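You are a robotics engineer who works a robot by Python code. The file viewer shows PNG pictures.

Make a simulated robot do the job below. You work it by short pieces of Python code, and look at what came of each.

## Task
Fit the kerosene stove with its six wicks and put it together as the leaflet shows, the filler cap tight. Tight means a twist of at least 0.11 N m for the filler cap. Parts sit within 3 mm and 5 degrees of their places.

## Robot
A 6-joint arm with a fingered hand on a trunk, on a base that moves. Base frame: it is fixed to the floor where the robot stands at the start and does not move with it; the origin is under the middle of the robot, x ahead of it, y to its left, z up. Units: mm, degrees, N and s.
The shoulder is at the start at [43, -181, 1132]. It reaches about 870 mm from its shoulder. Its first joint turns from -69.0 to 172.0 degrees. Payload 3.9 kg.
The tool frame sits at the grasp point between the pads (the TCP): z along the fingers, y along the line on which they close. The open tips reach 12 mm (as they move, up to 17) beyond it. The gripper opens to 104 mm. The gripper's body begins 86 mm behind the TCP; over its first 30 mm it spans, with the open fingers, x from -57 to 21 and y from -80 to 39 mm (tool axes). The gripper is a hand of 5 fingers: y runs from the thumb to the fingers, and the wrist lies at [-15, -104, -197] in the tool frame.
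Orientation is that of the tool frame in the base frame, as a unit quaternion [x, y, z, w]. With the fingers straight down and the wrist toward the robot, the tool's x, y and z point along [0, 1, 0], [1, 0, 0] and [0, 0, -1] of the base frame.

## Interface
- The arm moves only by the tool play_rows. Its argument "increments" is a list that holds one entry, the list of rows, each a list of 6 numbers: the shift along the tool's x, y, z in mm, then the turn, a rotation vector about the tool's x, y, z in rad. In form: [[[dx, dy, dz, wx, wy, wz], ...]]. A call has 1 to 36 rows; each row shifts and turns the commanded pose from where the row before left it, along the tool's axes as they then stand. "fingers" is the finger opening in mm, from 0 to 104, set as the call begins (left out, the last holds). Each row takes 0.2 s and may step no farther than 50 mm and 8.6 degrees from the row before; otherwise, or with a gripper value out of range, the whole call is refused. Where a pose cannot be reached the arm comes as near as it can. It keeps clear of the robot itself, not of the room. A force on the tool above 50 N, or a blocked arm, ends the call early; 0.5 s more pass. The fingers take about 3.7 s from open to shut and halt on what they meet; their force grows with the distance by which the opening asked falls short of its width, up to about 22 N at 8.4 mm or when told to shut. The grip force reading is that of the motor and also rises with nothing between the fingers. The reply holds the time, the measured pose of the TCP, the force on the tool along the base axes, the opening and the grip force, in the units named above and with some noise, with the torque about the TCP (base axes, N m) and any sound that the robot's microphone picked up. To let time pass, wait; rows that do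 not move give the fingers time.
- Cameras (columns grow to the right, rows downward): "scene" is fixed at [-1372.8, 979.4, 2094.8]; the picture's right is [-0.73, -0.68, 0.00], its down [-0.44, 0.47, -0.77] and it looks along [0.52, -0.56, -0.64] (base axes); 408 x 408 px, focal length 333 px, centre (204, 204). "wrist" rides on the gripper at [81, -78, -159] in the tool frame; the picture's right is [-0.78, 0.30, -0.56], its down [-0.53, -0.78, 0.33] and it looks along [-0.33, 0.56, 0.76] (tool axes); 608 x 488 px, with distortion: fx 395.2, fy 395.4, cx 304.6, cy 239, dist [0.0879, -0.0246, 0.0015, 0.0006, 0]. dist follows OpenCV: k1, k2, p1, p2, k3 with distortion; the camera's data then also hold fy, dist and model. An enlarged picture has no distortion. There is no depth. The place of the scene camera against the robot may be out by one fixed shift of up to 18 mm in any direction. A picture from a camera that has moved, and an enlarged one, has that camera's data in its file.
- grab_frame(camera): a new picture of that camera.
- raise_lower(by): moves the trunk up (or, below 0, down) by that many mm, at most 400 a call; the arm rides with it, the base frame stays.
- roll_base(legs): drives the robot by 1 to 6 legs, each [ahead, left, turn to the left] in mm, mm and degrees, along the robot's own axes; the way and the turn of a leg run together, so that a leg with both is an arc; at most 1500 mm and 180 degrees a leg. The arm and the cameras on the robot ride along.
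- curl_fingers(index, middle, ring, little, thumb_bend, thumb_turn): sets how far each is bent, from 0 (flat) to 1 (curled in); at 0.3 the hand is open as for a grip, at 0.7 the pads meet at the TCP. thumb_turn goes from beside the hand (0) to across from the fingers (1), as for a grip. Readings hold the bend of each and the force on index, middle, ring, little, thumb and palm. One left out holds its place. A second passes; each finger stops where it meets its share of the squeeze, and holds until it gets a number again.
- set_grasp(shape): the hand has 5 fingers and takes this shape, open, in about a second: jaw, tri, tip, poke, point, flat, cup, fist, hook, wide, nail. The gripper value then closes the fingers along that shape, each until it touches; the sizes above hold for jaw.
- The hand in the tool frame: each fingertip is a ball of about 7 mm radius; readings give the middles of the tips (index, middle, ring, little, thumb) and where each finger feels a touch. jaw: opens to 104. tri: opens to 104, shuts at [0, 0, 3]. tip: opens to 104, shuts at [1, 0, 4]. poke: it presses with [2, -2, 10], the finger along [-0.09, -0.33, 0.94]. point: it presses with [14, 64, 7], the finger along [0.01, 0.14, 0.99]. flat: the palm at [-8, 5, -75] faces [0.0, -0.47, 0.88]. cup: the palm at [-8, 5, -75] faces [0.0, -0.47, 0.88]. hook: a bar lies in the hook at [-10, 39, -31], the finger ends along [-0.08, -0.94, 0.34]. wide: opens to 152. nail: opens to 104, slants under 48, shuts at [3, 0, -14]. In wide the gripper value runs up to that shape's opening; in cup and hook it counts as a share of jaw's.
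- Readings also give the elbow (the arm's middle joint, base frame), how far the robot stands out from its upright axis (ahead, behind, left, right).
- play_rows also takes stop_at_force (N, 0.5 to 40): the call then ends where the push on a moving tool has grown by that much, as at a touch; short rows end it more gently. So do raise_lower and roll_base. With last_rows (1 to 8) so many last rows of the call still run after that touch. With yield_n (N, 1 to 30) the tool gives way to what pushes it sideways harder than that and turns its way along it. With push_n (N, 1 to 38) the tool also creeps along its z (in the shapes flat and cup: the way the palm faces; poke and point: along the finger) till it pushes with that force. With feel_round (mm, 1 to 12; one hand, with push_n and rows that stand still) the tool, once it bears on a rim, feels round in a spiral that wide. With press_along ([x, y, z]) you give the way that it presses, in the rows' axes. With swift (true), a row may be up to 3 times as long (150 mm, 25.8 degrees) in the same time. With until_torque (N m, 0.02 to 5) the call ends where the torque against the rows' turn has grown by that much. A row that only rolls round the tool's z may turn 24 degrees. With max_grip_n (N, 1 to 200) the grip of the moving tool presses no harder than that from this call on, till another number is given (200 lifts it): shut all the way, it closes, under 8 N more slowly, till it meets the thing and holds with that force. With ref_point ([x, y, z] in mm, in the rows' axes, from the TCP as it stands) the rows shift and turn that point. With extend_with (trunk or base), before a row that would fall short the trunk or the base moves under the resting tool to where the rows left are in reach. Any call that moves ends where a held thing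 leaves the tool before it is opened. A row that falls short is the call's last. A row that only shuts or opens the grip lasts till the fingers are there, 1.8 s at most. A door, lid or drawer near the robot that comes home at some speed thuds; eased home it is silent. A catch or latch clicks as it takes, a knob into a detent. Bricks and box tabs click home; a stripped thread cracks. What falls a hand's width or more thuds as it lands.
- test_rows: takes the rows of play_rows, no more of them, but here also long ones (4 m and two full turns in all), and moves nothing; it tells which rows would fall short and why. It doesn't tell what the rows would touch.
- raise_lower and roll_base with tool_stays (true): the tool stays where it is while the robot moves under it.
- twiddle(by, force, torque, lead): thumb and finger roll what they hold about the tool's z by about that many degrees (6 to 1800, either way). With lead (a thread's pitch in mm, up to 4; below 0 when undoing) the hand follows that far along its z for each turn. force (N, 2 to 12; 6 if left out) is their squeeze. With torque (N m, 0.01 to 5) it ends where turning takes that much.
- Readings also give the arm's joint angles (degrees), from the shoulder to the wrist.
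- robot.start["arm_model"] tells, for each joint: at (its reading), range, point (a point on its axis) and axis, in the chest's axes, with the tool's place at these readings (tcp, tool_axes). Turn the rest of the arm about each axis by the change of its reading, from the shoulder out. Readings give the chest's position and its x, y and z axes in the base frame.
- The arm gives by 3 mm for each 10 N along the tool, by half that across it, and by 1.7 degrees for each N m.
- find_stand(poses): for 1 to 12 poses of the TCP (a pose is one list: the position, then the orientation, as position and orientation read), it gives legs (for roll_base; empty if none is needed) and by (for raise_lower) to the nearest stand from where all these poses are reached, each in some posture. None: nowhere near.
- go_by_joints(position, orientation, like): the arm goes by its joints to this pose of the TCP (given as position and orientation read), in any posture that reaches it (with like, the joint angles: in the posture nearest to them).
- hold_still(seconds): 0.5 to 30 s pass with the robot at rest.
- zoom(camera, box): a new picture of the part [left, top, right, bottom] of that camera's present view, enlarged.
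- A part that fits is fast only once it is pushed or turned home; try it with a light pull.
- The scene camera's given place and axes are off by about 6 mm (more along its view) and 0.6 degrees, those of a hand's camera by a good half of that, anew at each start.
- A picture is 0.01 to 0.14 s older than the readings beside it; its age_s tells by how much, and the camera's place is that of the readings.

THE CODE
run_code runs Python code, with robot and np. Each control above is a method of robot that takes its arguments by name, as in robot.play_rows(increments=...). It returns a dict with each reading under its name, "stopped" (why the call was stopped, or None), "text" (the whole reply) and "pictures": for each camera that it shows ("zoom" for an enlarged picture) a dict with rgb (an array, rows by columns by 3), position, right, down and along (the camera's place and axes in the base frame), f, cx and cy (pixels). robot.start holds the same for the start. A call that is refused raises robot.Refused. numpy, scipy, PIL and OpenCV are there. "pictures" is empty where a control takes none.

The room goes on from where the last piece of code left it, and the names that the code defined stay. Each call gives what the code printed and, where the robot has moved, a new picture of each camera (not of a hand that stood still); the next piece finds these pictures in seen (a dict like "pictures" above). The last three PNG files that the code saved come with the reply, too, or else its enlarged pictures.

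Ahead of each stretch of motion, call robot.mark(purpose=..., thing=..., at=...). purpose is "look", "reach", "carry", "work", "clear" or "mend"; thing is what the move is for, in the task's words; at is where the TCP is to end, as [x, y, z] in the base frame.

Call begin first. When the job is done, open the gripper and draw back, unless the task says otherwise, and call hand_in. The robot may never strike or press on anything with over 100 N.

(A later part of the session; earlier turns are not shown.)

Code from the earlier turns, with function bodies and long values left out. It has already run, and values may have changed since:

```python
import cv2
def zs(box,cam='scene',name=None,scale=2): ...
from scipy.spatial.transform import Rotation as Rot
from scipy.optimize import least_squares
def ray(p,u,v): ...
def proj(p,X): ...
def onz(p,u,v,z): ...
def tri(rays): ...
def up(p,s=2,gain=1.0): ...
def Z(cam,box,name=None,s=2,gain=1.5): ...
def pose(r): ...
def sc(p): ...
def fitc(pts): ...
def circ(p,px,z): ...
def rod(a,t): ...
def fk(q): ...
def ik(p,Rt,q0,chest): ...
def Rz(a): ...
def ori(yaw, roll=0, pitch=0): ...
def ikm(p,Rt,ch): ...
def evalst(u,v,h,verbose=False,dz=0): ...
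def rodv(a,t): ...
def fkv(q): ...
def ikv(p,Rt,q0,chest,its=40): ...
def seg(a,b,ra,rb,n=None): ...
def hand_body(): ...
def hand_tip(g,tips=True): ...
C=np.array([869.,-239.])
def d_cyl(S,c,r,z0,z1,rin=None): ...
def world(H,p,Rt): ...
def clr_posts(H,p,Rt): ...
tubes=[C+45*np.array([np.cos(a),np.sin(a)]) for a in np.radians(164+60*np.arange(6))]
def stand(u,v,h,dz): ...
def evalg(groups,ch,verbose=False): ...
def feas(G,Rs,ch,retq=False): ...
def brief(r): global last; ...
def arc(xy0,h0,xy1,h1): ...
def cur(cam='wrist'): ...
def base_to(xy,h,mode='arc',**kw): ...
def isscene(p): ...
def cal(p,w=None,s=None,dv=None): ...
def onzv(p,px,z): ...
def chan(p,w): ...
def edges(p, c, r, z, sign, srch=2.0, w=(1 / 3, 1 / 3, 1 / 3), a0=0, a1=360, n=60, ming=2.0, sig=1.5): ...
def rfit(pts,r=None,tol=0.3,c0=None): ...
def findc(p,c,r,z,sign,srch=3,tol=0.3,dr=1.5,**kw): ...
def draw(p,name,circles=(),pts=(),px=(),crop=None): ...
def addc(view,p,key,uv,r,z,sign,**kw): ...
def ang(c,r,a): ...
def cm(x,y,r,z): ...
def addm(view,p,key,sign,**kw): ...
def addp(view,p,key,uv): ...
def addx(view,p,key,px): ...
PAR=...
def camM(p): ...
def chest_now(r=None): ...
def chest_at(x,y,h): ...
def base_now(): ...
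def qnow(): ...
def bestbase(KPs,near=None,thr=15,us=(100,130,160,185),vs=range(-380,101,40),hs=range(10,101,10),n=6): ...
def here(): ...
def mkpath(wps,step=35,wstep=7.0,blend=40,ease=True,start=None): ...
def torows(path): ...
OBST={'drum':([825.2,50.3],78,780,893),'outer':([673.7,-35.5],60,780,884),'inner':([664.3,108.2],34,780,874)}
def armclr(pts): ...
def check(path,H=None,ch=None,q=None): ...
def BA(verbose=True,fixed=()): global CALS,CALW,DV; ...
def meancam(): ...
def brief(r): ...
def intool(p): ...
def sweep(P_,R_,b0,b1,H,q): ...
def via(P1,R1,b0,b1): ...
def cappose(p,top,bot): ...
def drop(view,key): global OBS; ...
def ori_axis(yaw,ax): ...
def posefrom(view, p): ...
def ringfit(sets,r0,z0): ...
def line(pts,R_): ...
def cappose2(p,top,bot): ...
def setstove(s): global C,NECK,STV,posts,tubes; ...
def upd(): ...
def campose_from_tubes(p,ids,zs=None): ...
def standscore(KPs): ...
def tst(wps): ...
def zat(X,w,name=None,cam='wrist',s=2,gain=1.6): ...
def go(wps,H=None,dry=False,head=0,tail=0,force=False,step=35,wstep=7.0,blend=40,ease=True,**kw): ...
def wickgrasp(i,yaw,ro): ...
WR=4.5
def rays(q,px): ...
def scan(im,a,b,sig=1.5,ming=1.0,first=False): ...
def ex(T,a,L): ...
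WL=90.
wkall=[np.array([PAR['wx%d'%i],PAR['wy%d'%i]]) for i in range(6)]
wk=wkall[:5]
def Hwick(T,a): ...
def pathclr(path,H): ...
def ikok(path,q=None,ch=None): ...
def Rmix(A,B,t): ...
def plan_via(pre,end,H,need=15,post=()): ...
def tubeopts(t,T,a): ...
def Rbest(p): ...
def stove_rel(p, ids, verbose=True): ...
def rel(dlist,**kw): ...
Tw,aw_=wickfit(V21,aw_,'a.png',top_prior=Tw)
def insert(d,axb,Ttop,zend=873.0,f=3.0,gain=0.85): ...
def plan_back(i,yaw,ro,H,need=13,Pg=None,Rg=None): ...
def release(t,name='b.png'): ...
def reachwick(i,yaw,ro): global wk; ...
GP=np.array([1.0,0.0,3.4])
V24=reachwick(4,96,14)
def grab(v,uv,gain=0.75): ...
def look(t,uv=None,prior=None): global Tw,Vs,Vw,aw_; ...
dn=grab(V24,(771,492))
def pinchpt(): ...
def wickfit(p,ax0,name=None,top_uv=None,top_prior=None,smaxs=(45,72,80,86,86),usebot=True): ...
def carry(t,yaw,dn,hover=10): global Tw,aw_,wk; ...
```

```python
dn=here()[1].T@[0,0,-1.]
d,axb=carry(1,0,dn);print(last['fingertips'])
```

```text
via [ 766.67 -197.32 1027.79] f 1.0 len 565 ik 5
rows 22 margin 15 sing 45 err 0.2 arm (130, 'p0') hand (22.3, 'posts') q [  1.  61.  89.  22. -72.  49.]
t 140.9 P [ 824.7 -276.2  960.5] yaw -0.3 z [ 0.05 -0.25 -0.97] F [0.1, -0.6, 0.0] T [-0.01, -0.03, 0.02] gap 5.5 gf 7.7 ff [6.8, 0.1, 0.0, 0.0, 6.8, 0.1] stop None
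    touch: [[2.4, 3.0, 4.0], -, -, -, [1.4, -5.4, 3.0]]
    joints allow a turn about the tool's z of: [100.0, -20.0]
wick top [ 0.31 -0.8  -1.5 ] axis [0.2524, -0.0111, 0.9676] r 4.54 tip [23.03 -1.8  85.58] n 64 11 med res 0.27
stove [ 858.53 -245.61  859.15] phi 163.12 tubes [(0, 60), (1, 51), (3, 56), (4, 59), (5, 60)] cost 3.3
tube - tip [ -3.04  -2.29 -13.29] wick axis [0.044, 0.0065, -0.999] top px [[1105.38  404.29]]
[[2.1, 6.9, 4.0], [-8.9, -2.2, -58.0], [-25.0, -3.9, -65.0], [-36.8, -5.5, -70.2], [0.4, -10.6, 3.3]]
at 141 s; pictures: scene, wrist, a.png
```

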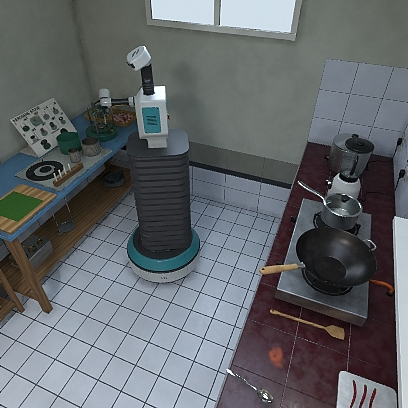

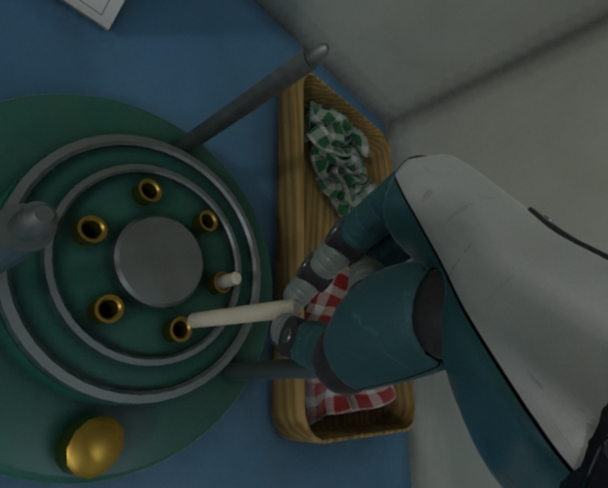

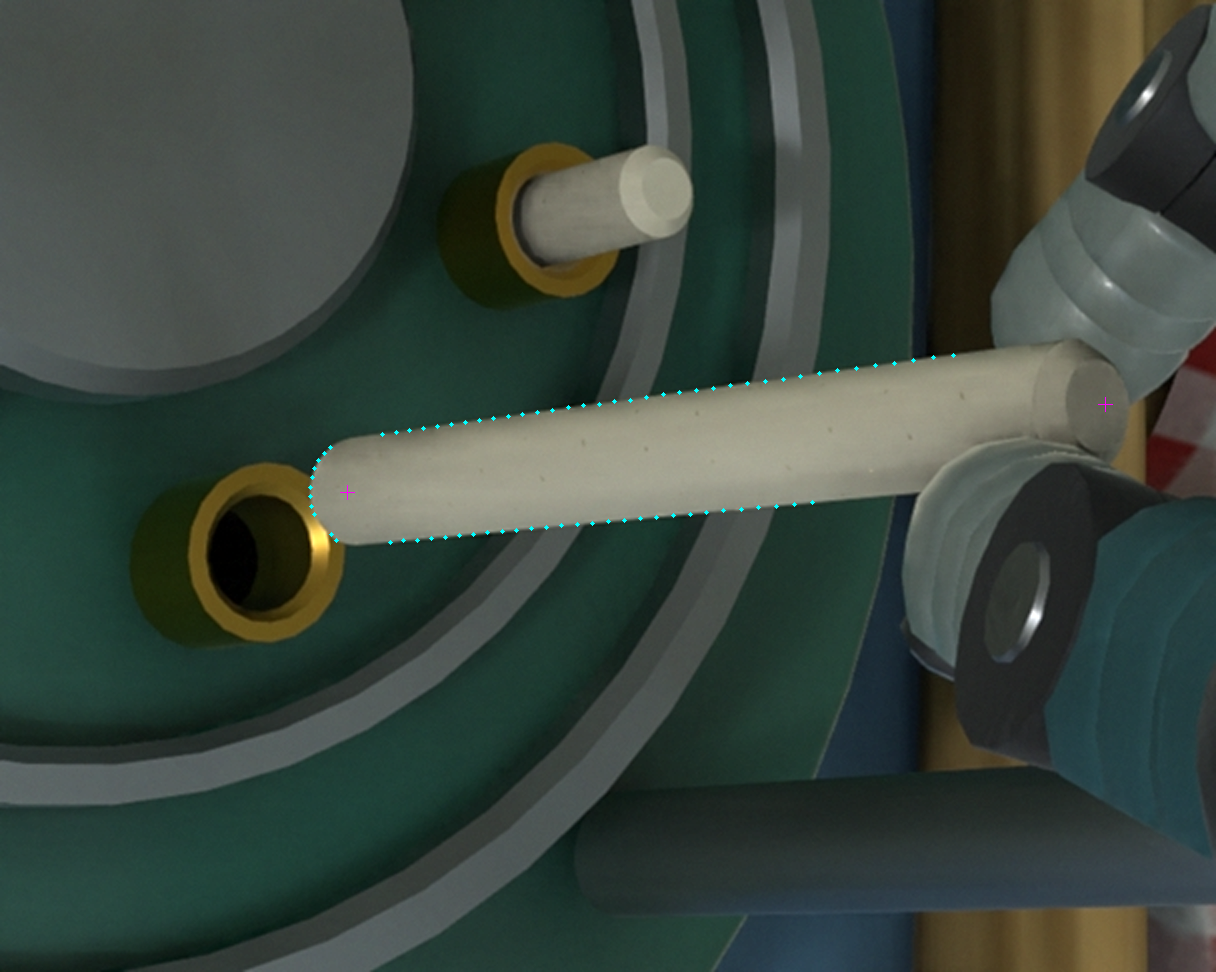

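```python
def align(t,d,h=3.8):
    P,R=here();Rb=Rbest(Vw);a=Rb@aw_;rv=np.cross(a,[0,0,-1.]);M=Rot.from_rotvec(rv).as_matrix();tip=Rb@(Tw+90*aw_)
    dP=d+[0,0,h]-(M@tip-tip);Rn=M@R
    c=min(clr_posts(hand_tip(20),P+dP-[0,0,z],Rn) for z in (20,50,80));print('clearance below',c);assert c>10
    r=go([(P+dP,Rn)],step=6,wstep=2);return look(t,prior=Tw)
d,axb=look(1,uv=(1097,405))
d,axb=align(1,d)
assert np.hypot(*d[:2])<3 and d[2]<-1.5
r=insert(d,axb,Tw,zend=871.0,f=2.5)
P,R=here();v=zat(P-[0,0,10],150,'b.png',gain=2.2)
```

```text
wick top [ 0.53 -0.85 -0.85] axis [0.2479, -0.0078, 0.9688] r 4.55 tip [22.84 -1.55 86.34] n 64 11 med res 0.24
stove [ 858.52 -245.61  859.19] phi 163.13 tubes [(0, 60), (1, 52), (3, 59), (4, 59), (5, 60)] cost 3.6
tube - tip [ -3.34  -1.92 -12.58] wick axis [0.0474, 0.0018, -0.9989] top px [[1097.24  405.38]]
clearance below 18.37378402652176
rows 4 margin 40 sing 52 err 0.2 arm (125, 'p0') hand (1000000000.0, '') q [  4.  58.  87.  22. -75.  45.]
t 141.9 P [ 824.4 -279.4  952.1] yaw -0.4 z [ 0.   -0.25 -0.97] F [0.1, -0.2, -0.1] T [0.01, 0.02, 0.02] gap 5.5 gf 8.5 ff [6.8, 0.0, 0.1, 0.0, 6.8, 0.0] stop None
    touch: [[1.3, 2.8, 3.6], -, -, -, [0.9, -6.2, 1.7]]
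    joints allow a turn about the tool's z of: [90.0, -90.0]
wick top [ 0.45 -0.78 -1.  ] axis [0.2498, -0.0087, 0.9682] r 4.55 tip [22.93 -1.57 86.14] n 64 13 med res 0.24
stove [ 858.18 -245.55  860.28] phi 163.13 tubes [(0, 60), (1, 46), (3, 57), (4, 59), (5, 60)] cost 3.7
tube - tip [ 0.84  1.04 -2.98] wick axis [-0.0033, 0.0052, -1.0] top px [[1083.45  422.58]]
t 146.7 P [ 825.9 -278.7  873.8] yaw -0.3 z [ 0.01 -0.24 -0.97] F [0.6, -0.4, 0.1] T [-0.02, -0.02, 0.01] gap 6.1 gf 7.6 ff [7.0, 0.0, 0.0, 0.0, 6.8, 0.1] stop stopped in row 21: the force on the tool changed by as much as was asked; the commanded pose now lies on the row's line, as far along as the tool got
    touch: [[2.2, 3.5, 4.2], -, -, -, [1.4, -5.4, 1.6]]
    joints allow a turn about the tool's z of: [80.0, -80.0]
    stopped in row 21: the force on the tool changed by as much as was asked; the commanded pose now lies on the row's line, as far along as the tool got
wick top z if unslipped 874.65308566741
at 147 s; pictures: scene, wrist, a.png, b.png
```

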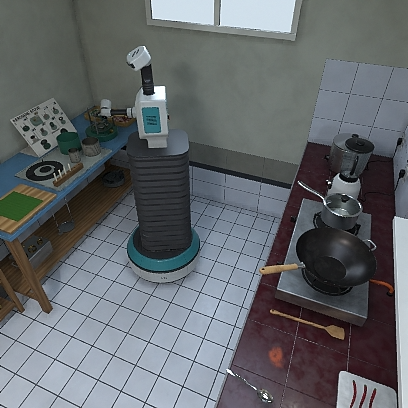

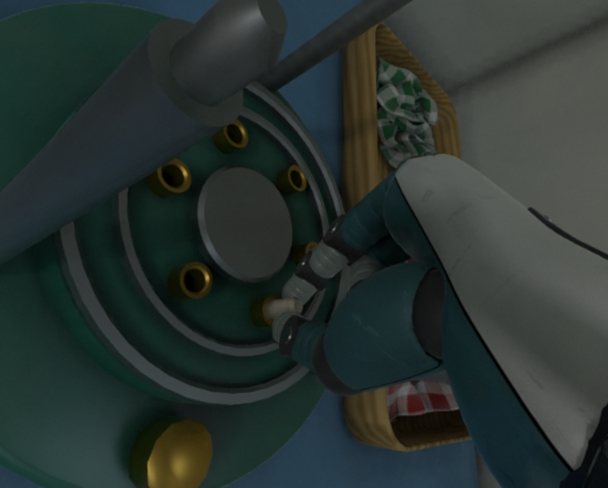

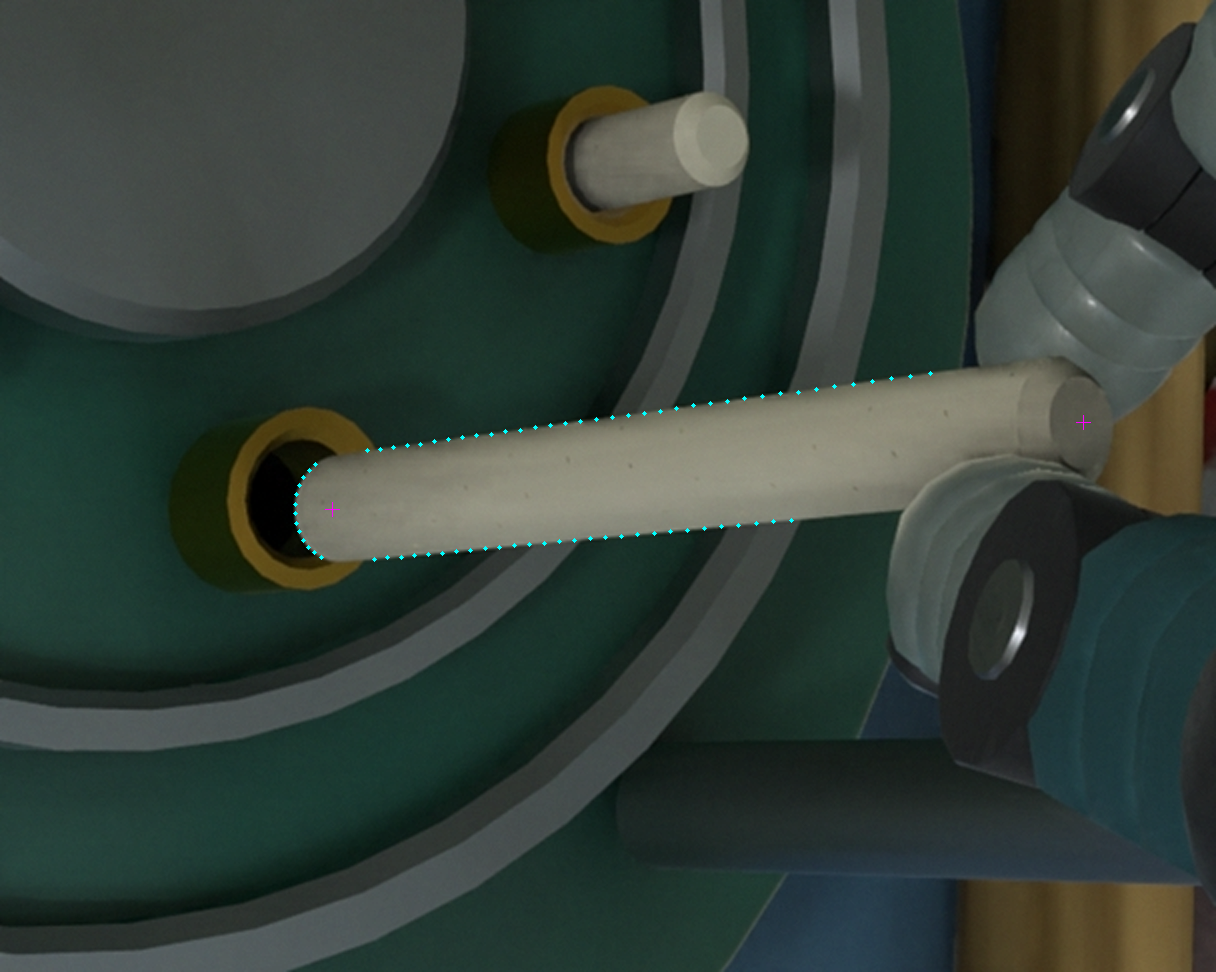

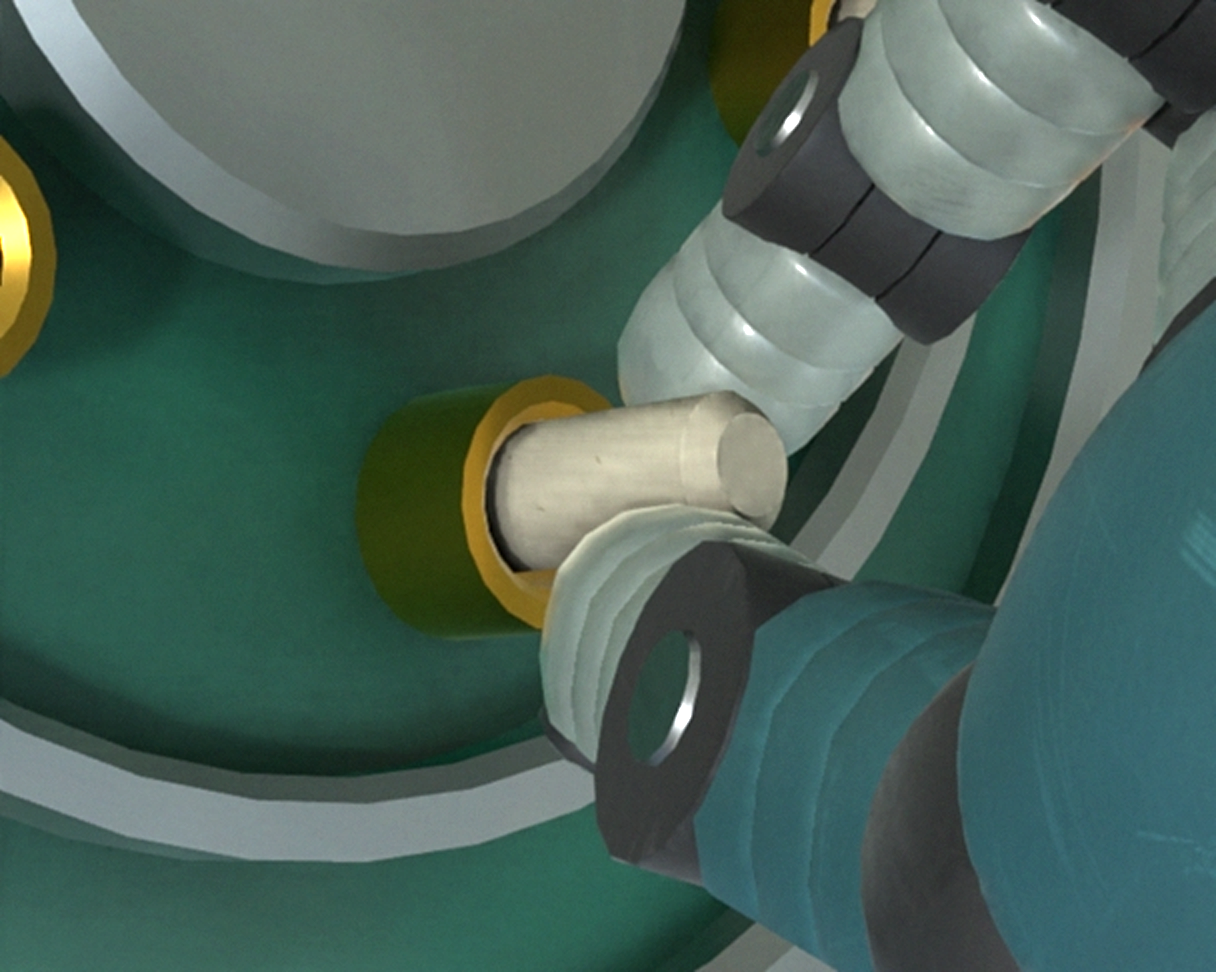

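```python
def release(t,name='b.png'):
    global Vrel
    P,R=here();robot.mark(purpose='clear',thing='wick',at=(P+[0,0,25]).tolist())
    r=rel([[0,0,0]]*2+[[0,0,5],[0,0,10],[0,0,10]],fingers=20)
    OBST['wick%d'%t]=(tubes[t],5,780,875);Vrel=v=zat([*tubes[t],866],150,None,gain=2.2);q=cal(v)
    c,_,_=findc(q,tubes[t],7.82,PAR['zt'],-1,srch=2.2,w=(1,0,-1),dr=0.25,tol=0.12);draw(q,name,pts=[[*c,874.3]],circles=[(c,7.82,PAR['zt'])])
def grab(v,uv,gain=0.75):
    R_=Rbest(v);P_=(here()[0]+v['position']-R_@meancam()[0])/2;q=intool(v);d=rays(q,uv)[0];dn=R_.T@[0,0,-1.]
    top=q['position']+d*((P_[2]-PAR['wz'])-q['position']@dn)/(d@dn);sh=top+5.8*dn-GP;print('shift',sh)
    r=brief(robot.play_rows(increments=[[[*map(float,sh*gain),0,0,0]]+[[0.]*6]*4],fingers=0,max_grip_n=8));print(r['fingertips'])
    assert 3<r['finger_gap']<10 and r['finger forces'][0]>4
    return dn
release(1)
V25=reachwick(3,85,0)
```

```text
t 148.7 P [ 827.2 -278.9  898.4] yaw -0.4 z [ 0.   -0.25 -0.97] F [0.1, 0.5, 0.4] T [0.01, 0.0, 0.01] gap 19.9 gf 0.1 ff [0.0, 0.1, 0.0, 0.0, 0.0, 0.1] stop None
    joints allow a turn about the tool's z of: [80.0, -80.0]
via [ 827.2 -278.9  940. ] [ 767.2 -178.9 1020. ] f 0.23 ik 5
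rows 23 margin 13 sing 38 err 0.2 arm (90, 'p0') hand (13.3, 'posts') q [ 29.  -9.  83.  12. -80. -33.]
t 154.4 P [525.5 218.3 876.6] yaw 85.1 z [-0.01  0.   -1.  ] F [0.0, -0.6, -0.3] T [-0.01, -0.02, 0.0] gap 19.9 gf 0.1 ff [0.0, 0.0, 0.1, 0.1, 0.0, 0.0] stop None
    joints allow a turn about the tool's z of: [0.0, -70.0]
aim [528.08 220.45 875.6 ] needed shift (tool) [-2.02  2.59  1.61] top px [[724.04 441.5 ]]
at 154 s; pictures: scene, wrist, b.png, a.png
```

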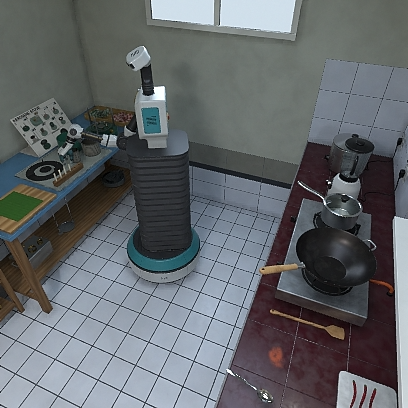

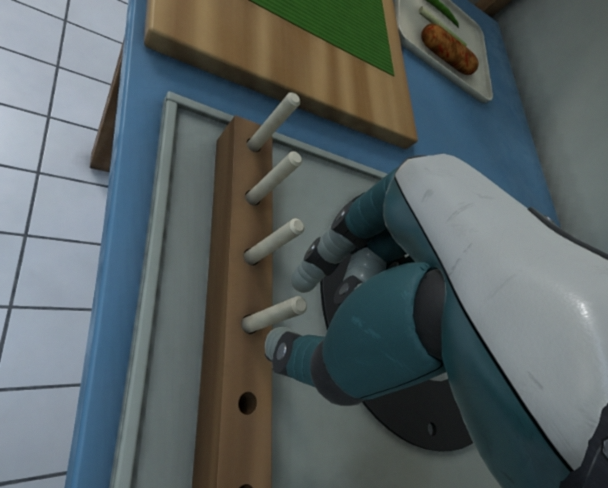

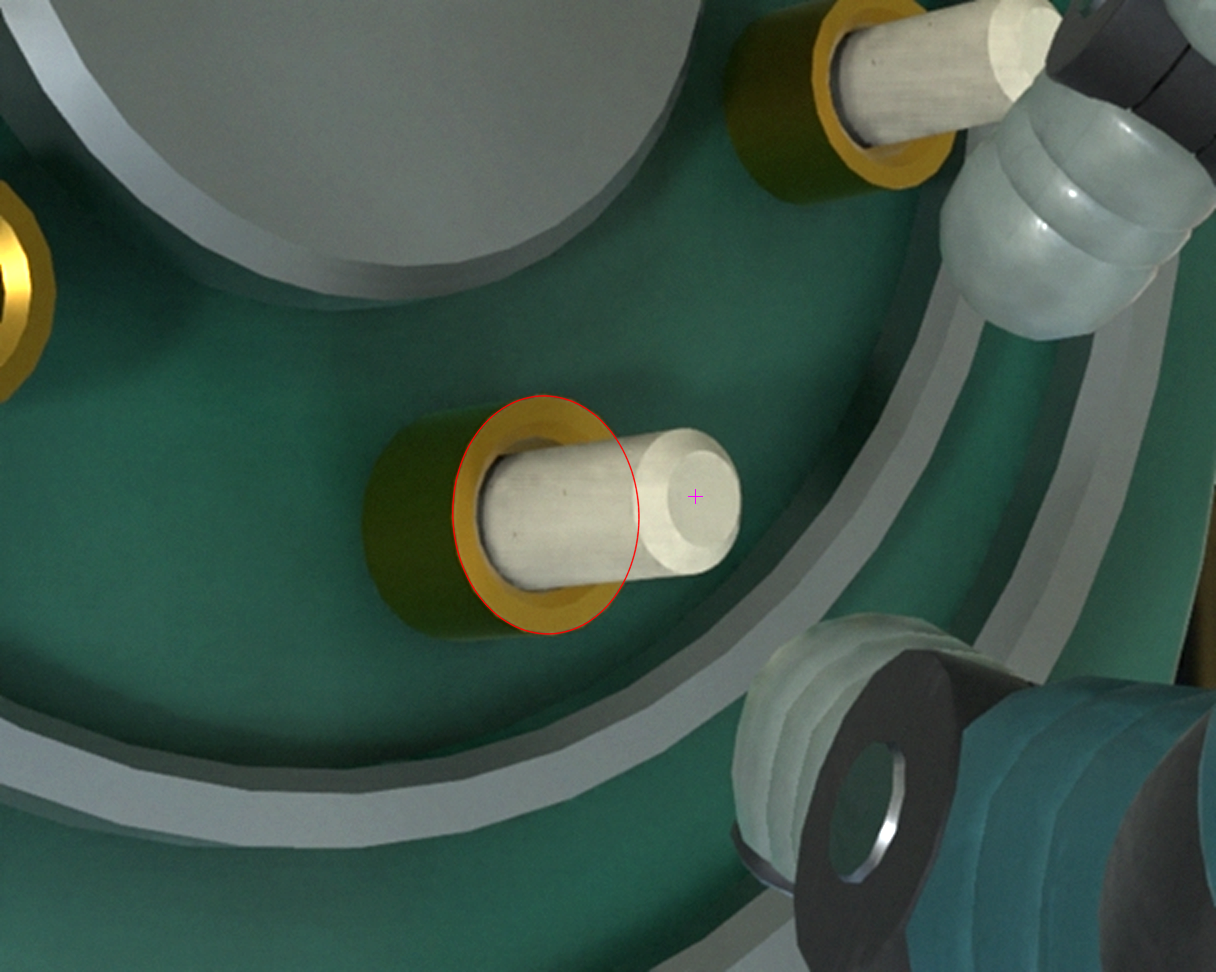

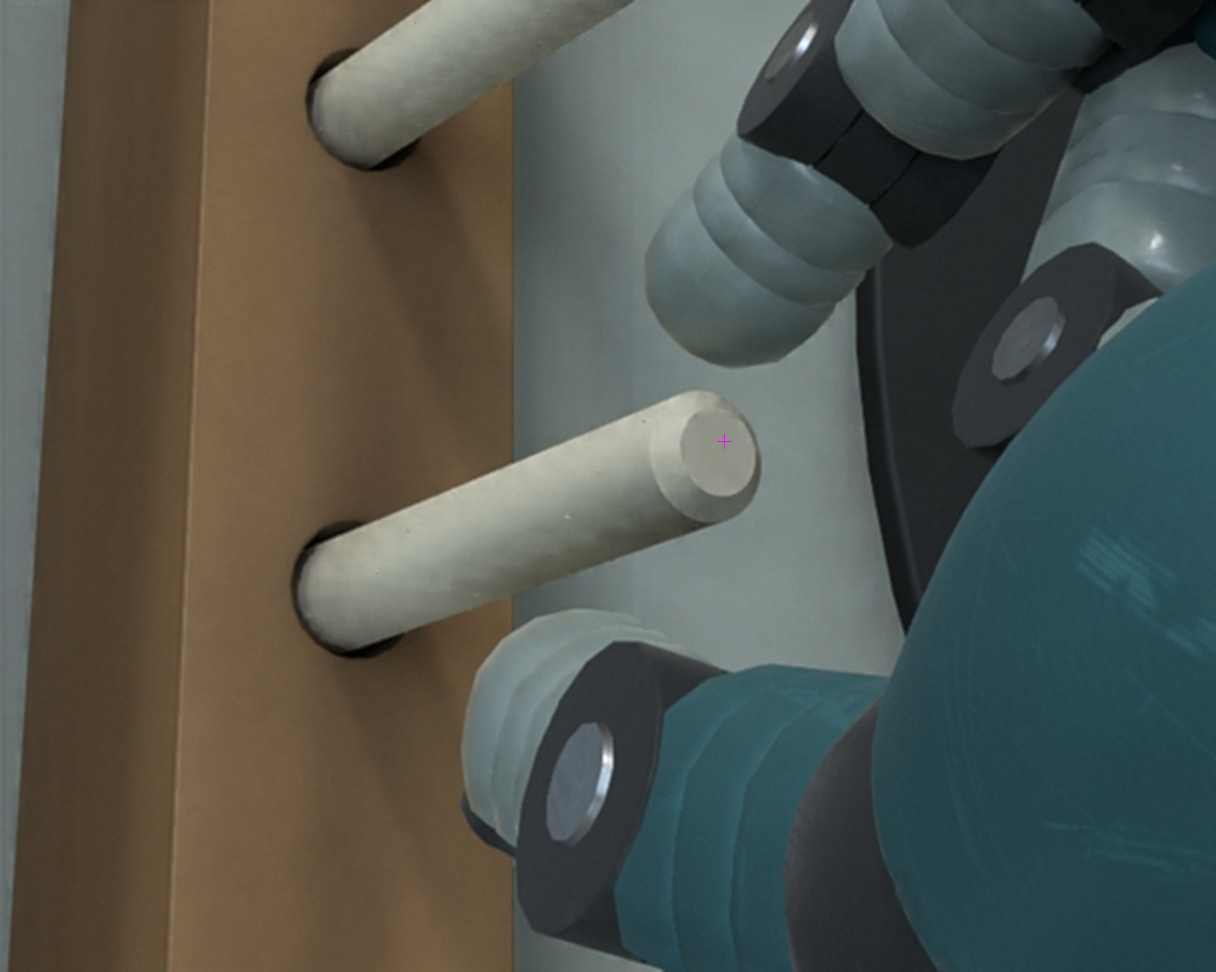

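```python
dn=grab(V25,(718,454))
d,axb=carry(3,-5,dn+[0,0.015,0]);print(last['fingertips'])
```

```text
shift [-1.92  1.57  1.92]
t 155.8 P [527.6 220.3 874.6] yaw 85.1 z [-0.01  0.   -1.  ] F [0.1, 0.0, -0.3] T [0.01, 0.02, 0.01] gap 4.7 gf 8.0 ff [7.4, 0.0, 0.0, 0.1, 7.3, 0.0] stop None
    mean force: [-0.03, 0.1, 0.41]
    touch: [[1.2, 3.9, 3.8], -, -, -, [0.7, -5.8, 2.9]]
    joints allow a turn about the tool's z of: [10.0, -70.0]
[[1.7, 7.8, 4.3], [-7.9, -3.6, -52.0], [-24.4, -7.4, -60.4], [-36.2, -6.8, -65.7], [-0.5, -10.0, 2.7]]
via [ 842.76 -180.13 1002.59] f 0.82 len 620 ik 5
rows 23 margin 13 sing 63 err 0.1 arm (125, 'p1') hand (16.1, 'outer') q [ 27.  51.  62.  24. -64.  35.]
t 161.7 P [ 902.5 -259.9  960.4] yaw -4.8 z [ 0.03  0.   -1.  ] F [-0.9, 0.1, -0.3] T [0.02, 0.03, 0.0] gap 3.3 gf 7.6 ff [7.4, 0.0, 0.0, 0.0, 7.4, 0.0] stop None
    touch: [[0.2, 4.9, 4.0], -, -, -, [0.8, -4.6, 3.4]]
    joints allow a turn about the tool's z of: [50.0, -50.0]
wick top [ 1.24 -0.24 -2.16] axis [-0.0053, -0.0252, 0.9997] r 4.53 tip [ 0.76 -2.51 87.81] n 64 13 med res 0.20
stove [ 857.99 -244.96  859.38] phi 163.20 tubes [(0, 25), (3, 48), (4, 60), (5, 60)] cost 1.4
tube - tip [ -0.75   0.35 -13.42] wick axis [0.0043, -0.0009, -1.0] top px [[964.08 326.97]]
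[[0.9, 8.5, 3.6], [-8.0, -2.1, -59.4], [-24.8, -3.6, -65.3], [-36.8, -5.1, -69.7], [2.1, -10.1, 2.9]]
at 162 s; pictures: scene, wrist, a.png
```

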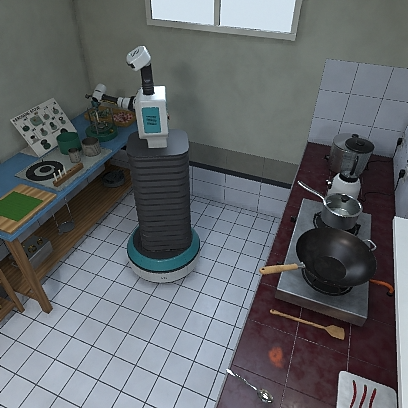

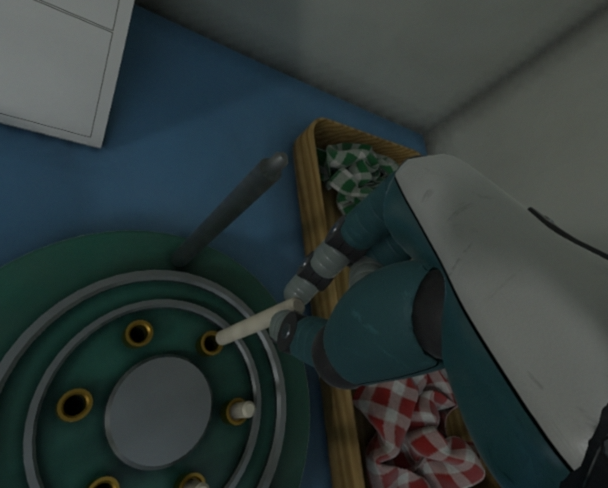

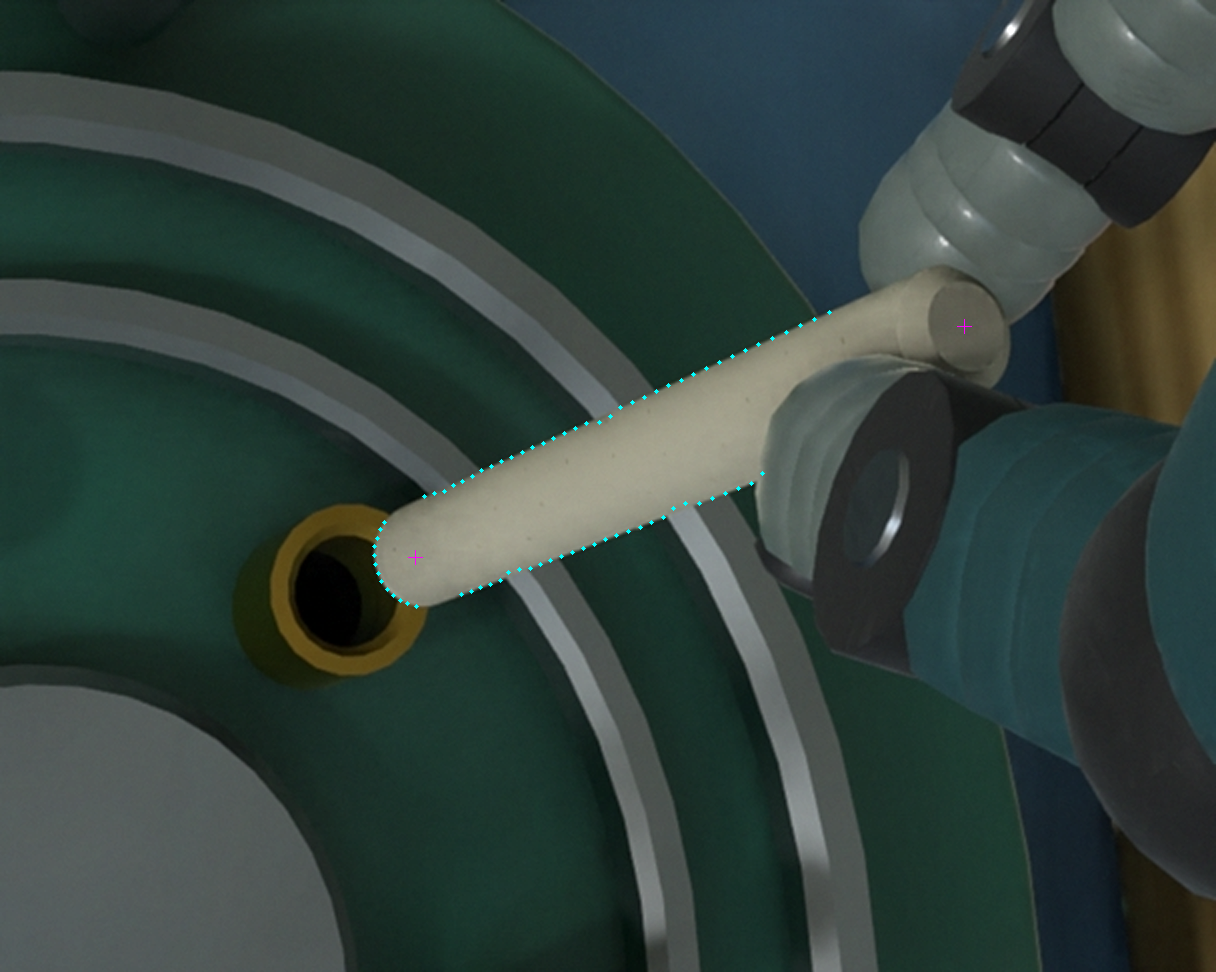

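```python
P,R=here();print(min(clr_posts(hand_tip(20),P-[0,0,z],R) for z in (20,50,88)))
r=insert(d,axb,Tw,zend=871.5,f=2.5)
P,R=here();v=zat(P-[0,0,10],150,'c.png',gain=2.2)
assert (P+R@Tw)[2]<877
release(3)
V26=reachwick(2,95,0)
```

```text
27.220863180461237
t 167.0 P [ 904.2 -258.6  872.6] yaw -4.8 z [ 0.03  0.   -1.  ] F [0.6, 0.4, 2.0] T [-0.02, -0.04, 0.01] gap 4.1 gf 7.8 ff [7.8, 0.0, 0.0, 0.2, 7.7, 0.0] stop stopped in row 24: the force on the tool changed by as much as was asked; the commanded pose now lies on the row's line, as far along as the tool got
    touch: [[1.7, 3.9, 4.7], -, -, -, [0.9, -5.3, 3.1]]
    joints allow a turn about the tool's z of: [40.0, -40.0]
    stopped in row 24: the force on the tool changed by as much as was asked; the commanded pose now lies on the row's line, as far along as the tool got
wick top z if unslipped 874.7605746702518
t 169.1 P [ 903.4 -257.6  897.9] yaw -4.8 z [ 0.03  0.   -1.  ] F [0.6, 0.4, 0.9] T [0.0, -0.01, -0.03] gap 19.4 gf 0.1 ff [0.1, 0.1, 0.0, 0.0, 0.0, 0.0] stop None
    joints allow a turn about the tool's z of: [50.0, -40.0]
via [ 903.4 -257.6  940. ] [ 843.4 -157.6 1000. ] f 0.2 ik 5
rows 24 margin 11 sing 63 err 0.2 arm (84, 'p1') hand (24.2, 'posts') q [ 35. -11.  73.  15. -80. -42.]
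t 174.4 P [512.9 258.8 872.6] yaw 95.0 z [ 0.   -0.01 -1.  ] F [0.0, -0.1, 0.1] T [0.03, 0.0, 0.0] gap 19.3 gf 0.0 ff [0.0, 0.1, 0.0, 0.0, 0.0, 0.1] stop None
    joints allow a turn about the tool's z of: [10.0, -50.0]
aim [514.99 260.51 875.6 ] needed shift (tool) [-1.18  1.06 -2.44] top px [[745.97 433.12]]
at 174 s; pictures: scene, wrist, c.png, b.png, a.png
```

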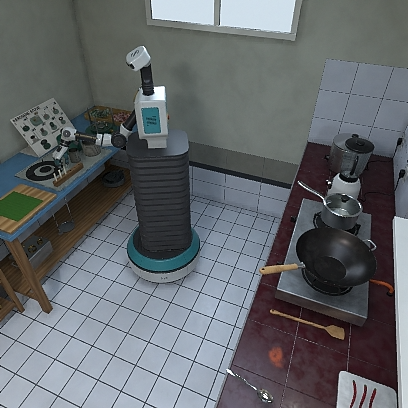

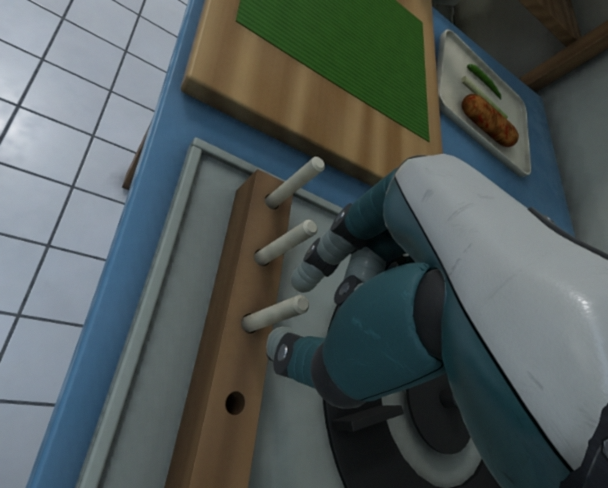

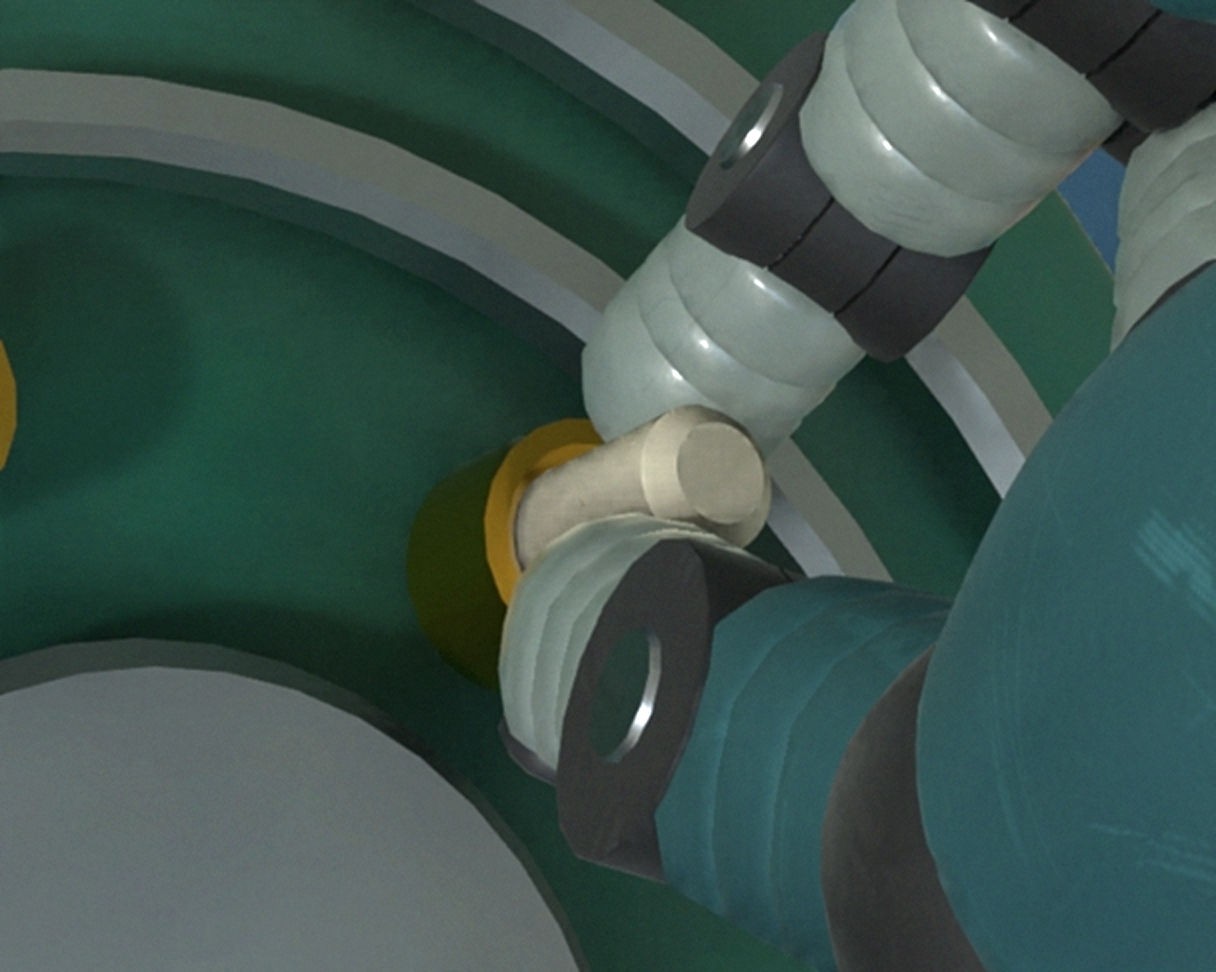

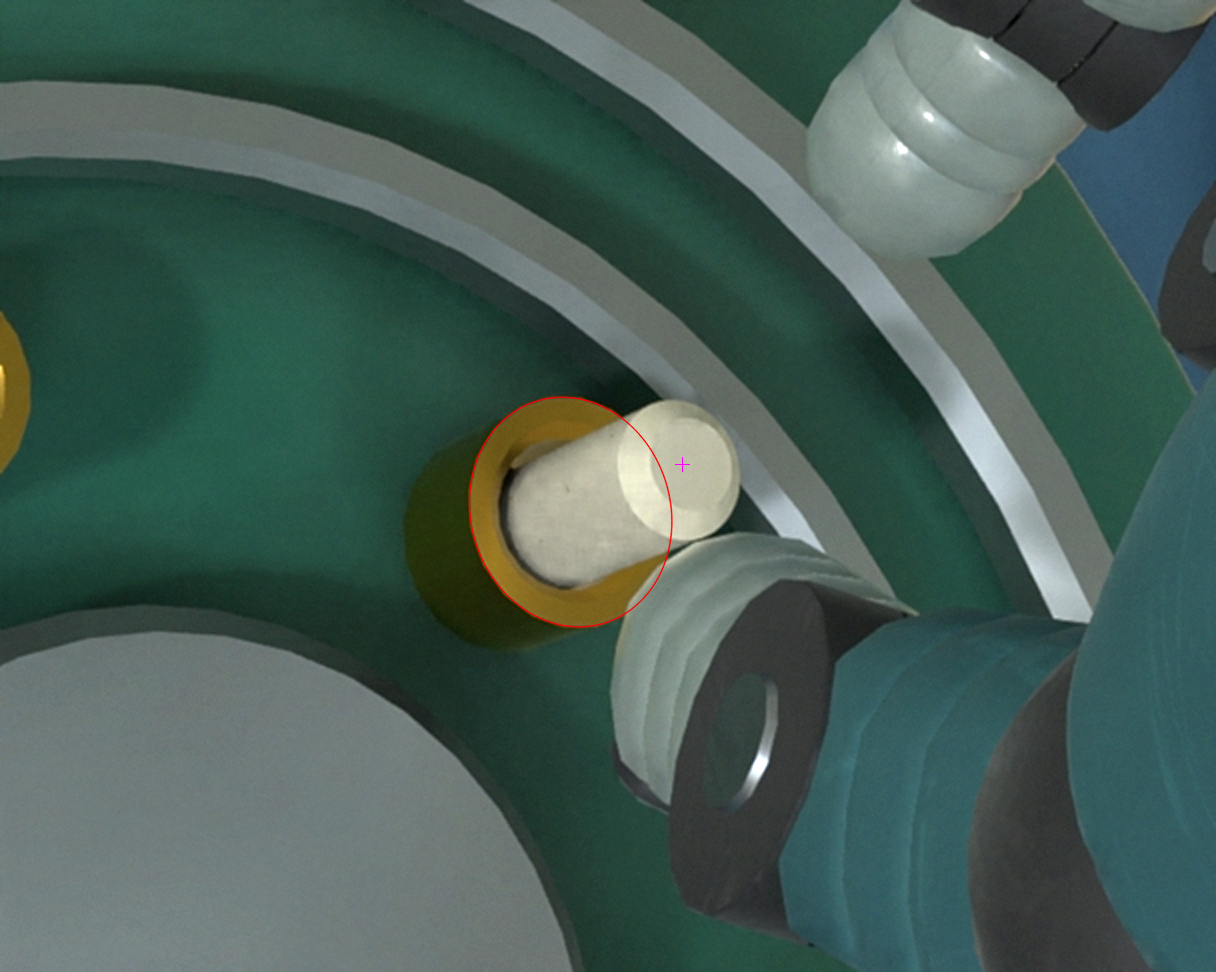

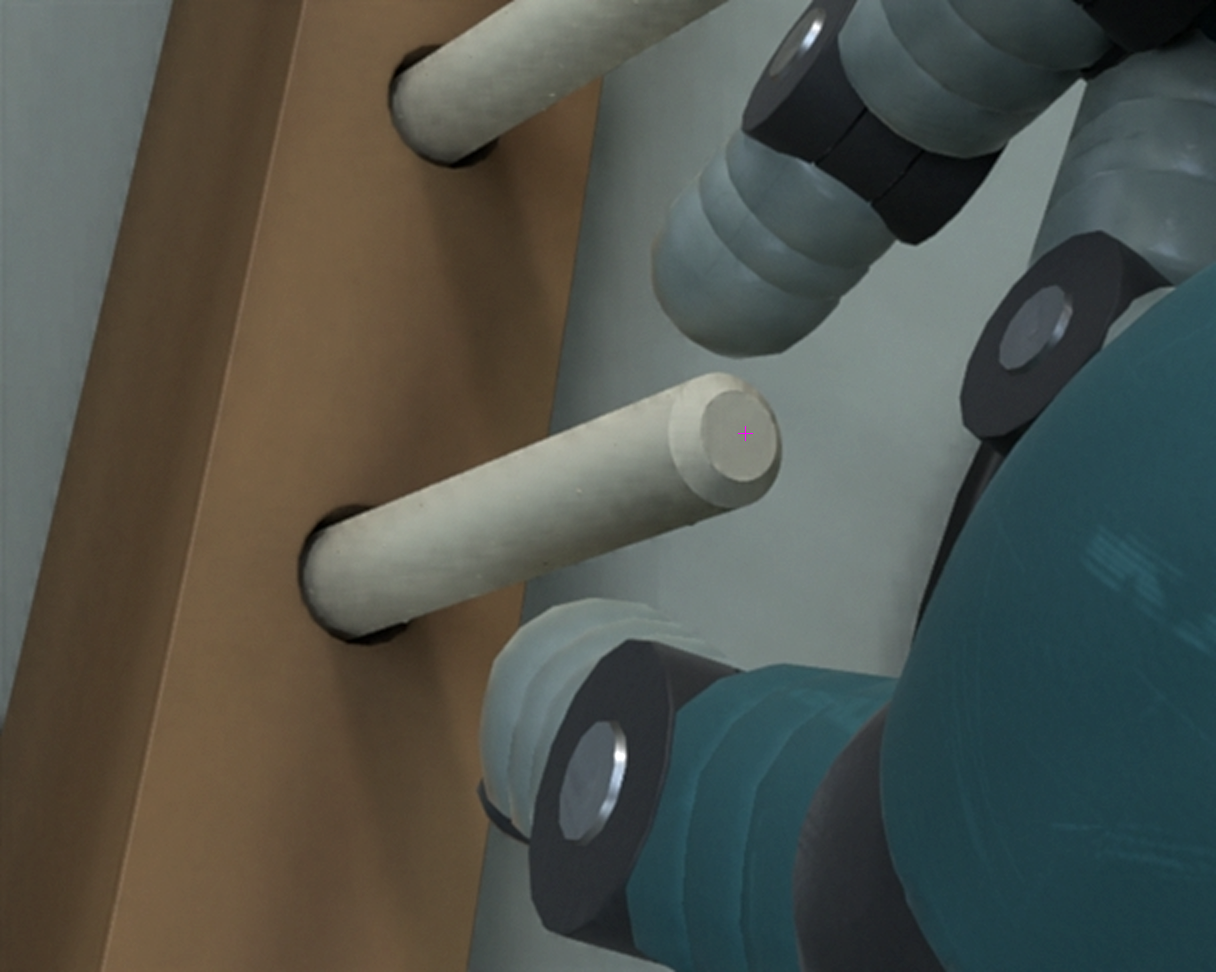

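```python
dn=grab(V26,(738,436))
d,axb=carry(4,0,dn+[0,0.015,0],hover=8);print(last['fingertips'])
```

```text
shift [-0.69  0.59 -2.14]
t 175.9 P [514.9 261.5 876.3] yaw 94.9 z [ 0. -0. -1.] F [0.4, -0.1, 0.3] T [0.02, -0.01, -0.01] gap 3.8 gf 8.0 ff [7.3, 0.1, 0.0, 0.0, 7.1, 0.0] stop None
    mean force: [-0.11, 0.25, 0.0]
    touch: [[0.6, 2.7, 3.2], -, -, -, [-0.2, -6.6, 1.6]]
    joints allow a turn about the tool's z of: [10.0, -50.0]
[[2.0, 6.7, 3.9], [-8.6, -4.5, -53.3], [-25.1, -7.7, -61.0], [-35.8, -8.0, -65.8], [-0.7, -11.6, 1.7]]
via [ 833.73 -135.31 1000.63] f 0.82 len 619 ik 5
rows 23 margin 11 sing 71 err 0.2 arm (113, 'p0') hand (18.6, 'outer') q [ 29.  47.  64.  22. -66.  32.]
t 181.0 P [ 894.4 -217.6  955.5] yaw -0.0 z [ 0.03  0.   -1.  ] F [0.2, 0.0, 0.2] T [-0.04, 0.01, 0.03] gap 5.1 gf 7.6 ff [7.1, 0.0, 0.0, 0.0, 7.1, 0.0] stop None
    touch: [[0.9, 2.6, 4.4], -, -, -, [1.1, -5.5, 2.7]]
    joints allow a turn about the tool's z of: [60.0, -50.0]
wick top [ 0.72 -1.04 -2.54] axis [0.0228, -0.0301, 0.9993] r 4.56 tip [ 2.77 -3.76 87.4 ] n 64 13 med res 0.20
stove [ 858.33 -246.42  859.3 ] phi 163.11 tubes [(0, 26), (4, 46), (5, 60)] cost 1.1
tube - tip [-1.22 -0.24 -8.27] wick axis [-0.0019, 0.0251, -0.9997] top px [[966.52 348.47]]
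[[1.7, 7.4, 3.7], [-8.8, -1.9, -59.5], [-25.1, -3.5, -66.4], [-36.8, -5.4, -70.5], [0.7, -10.4, 0.9]]
at 181 s; pictures: scene, wrist, a.png
```

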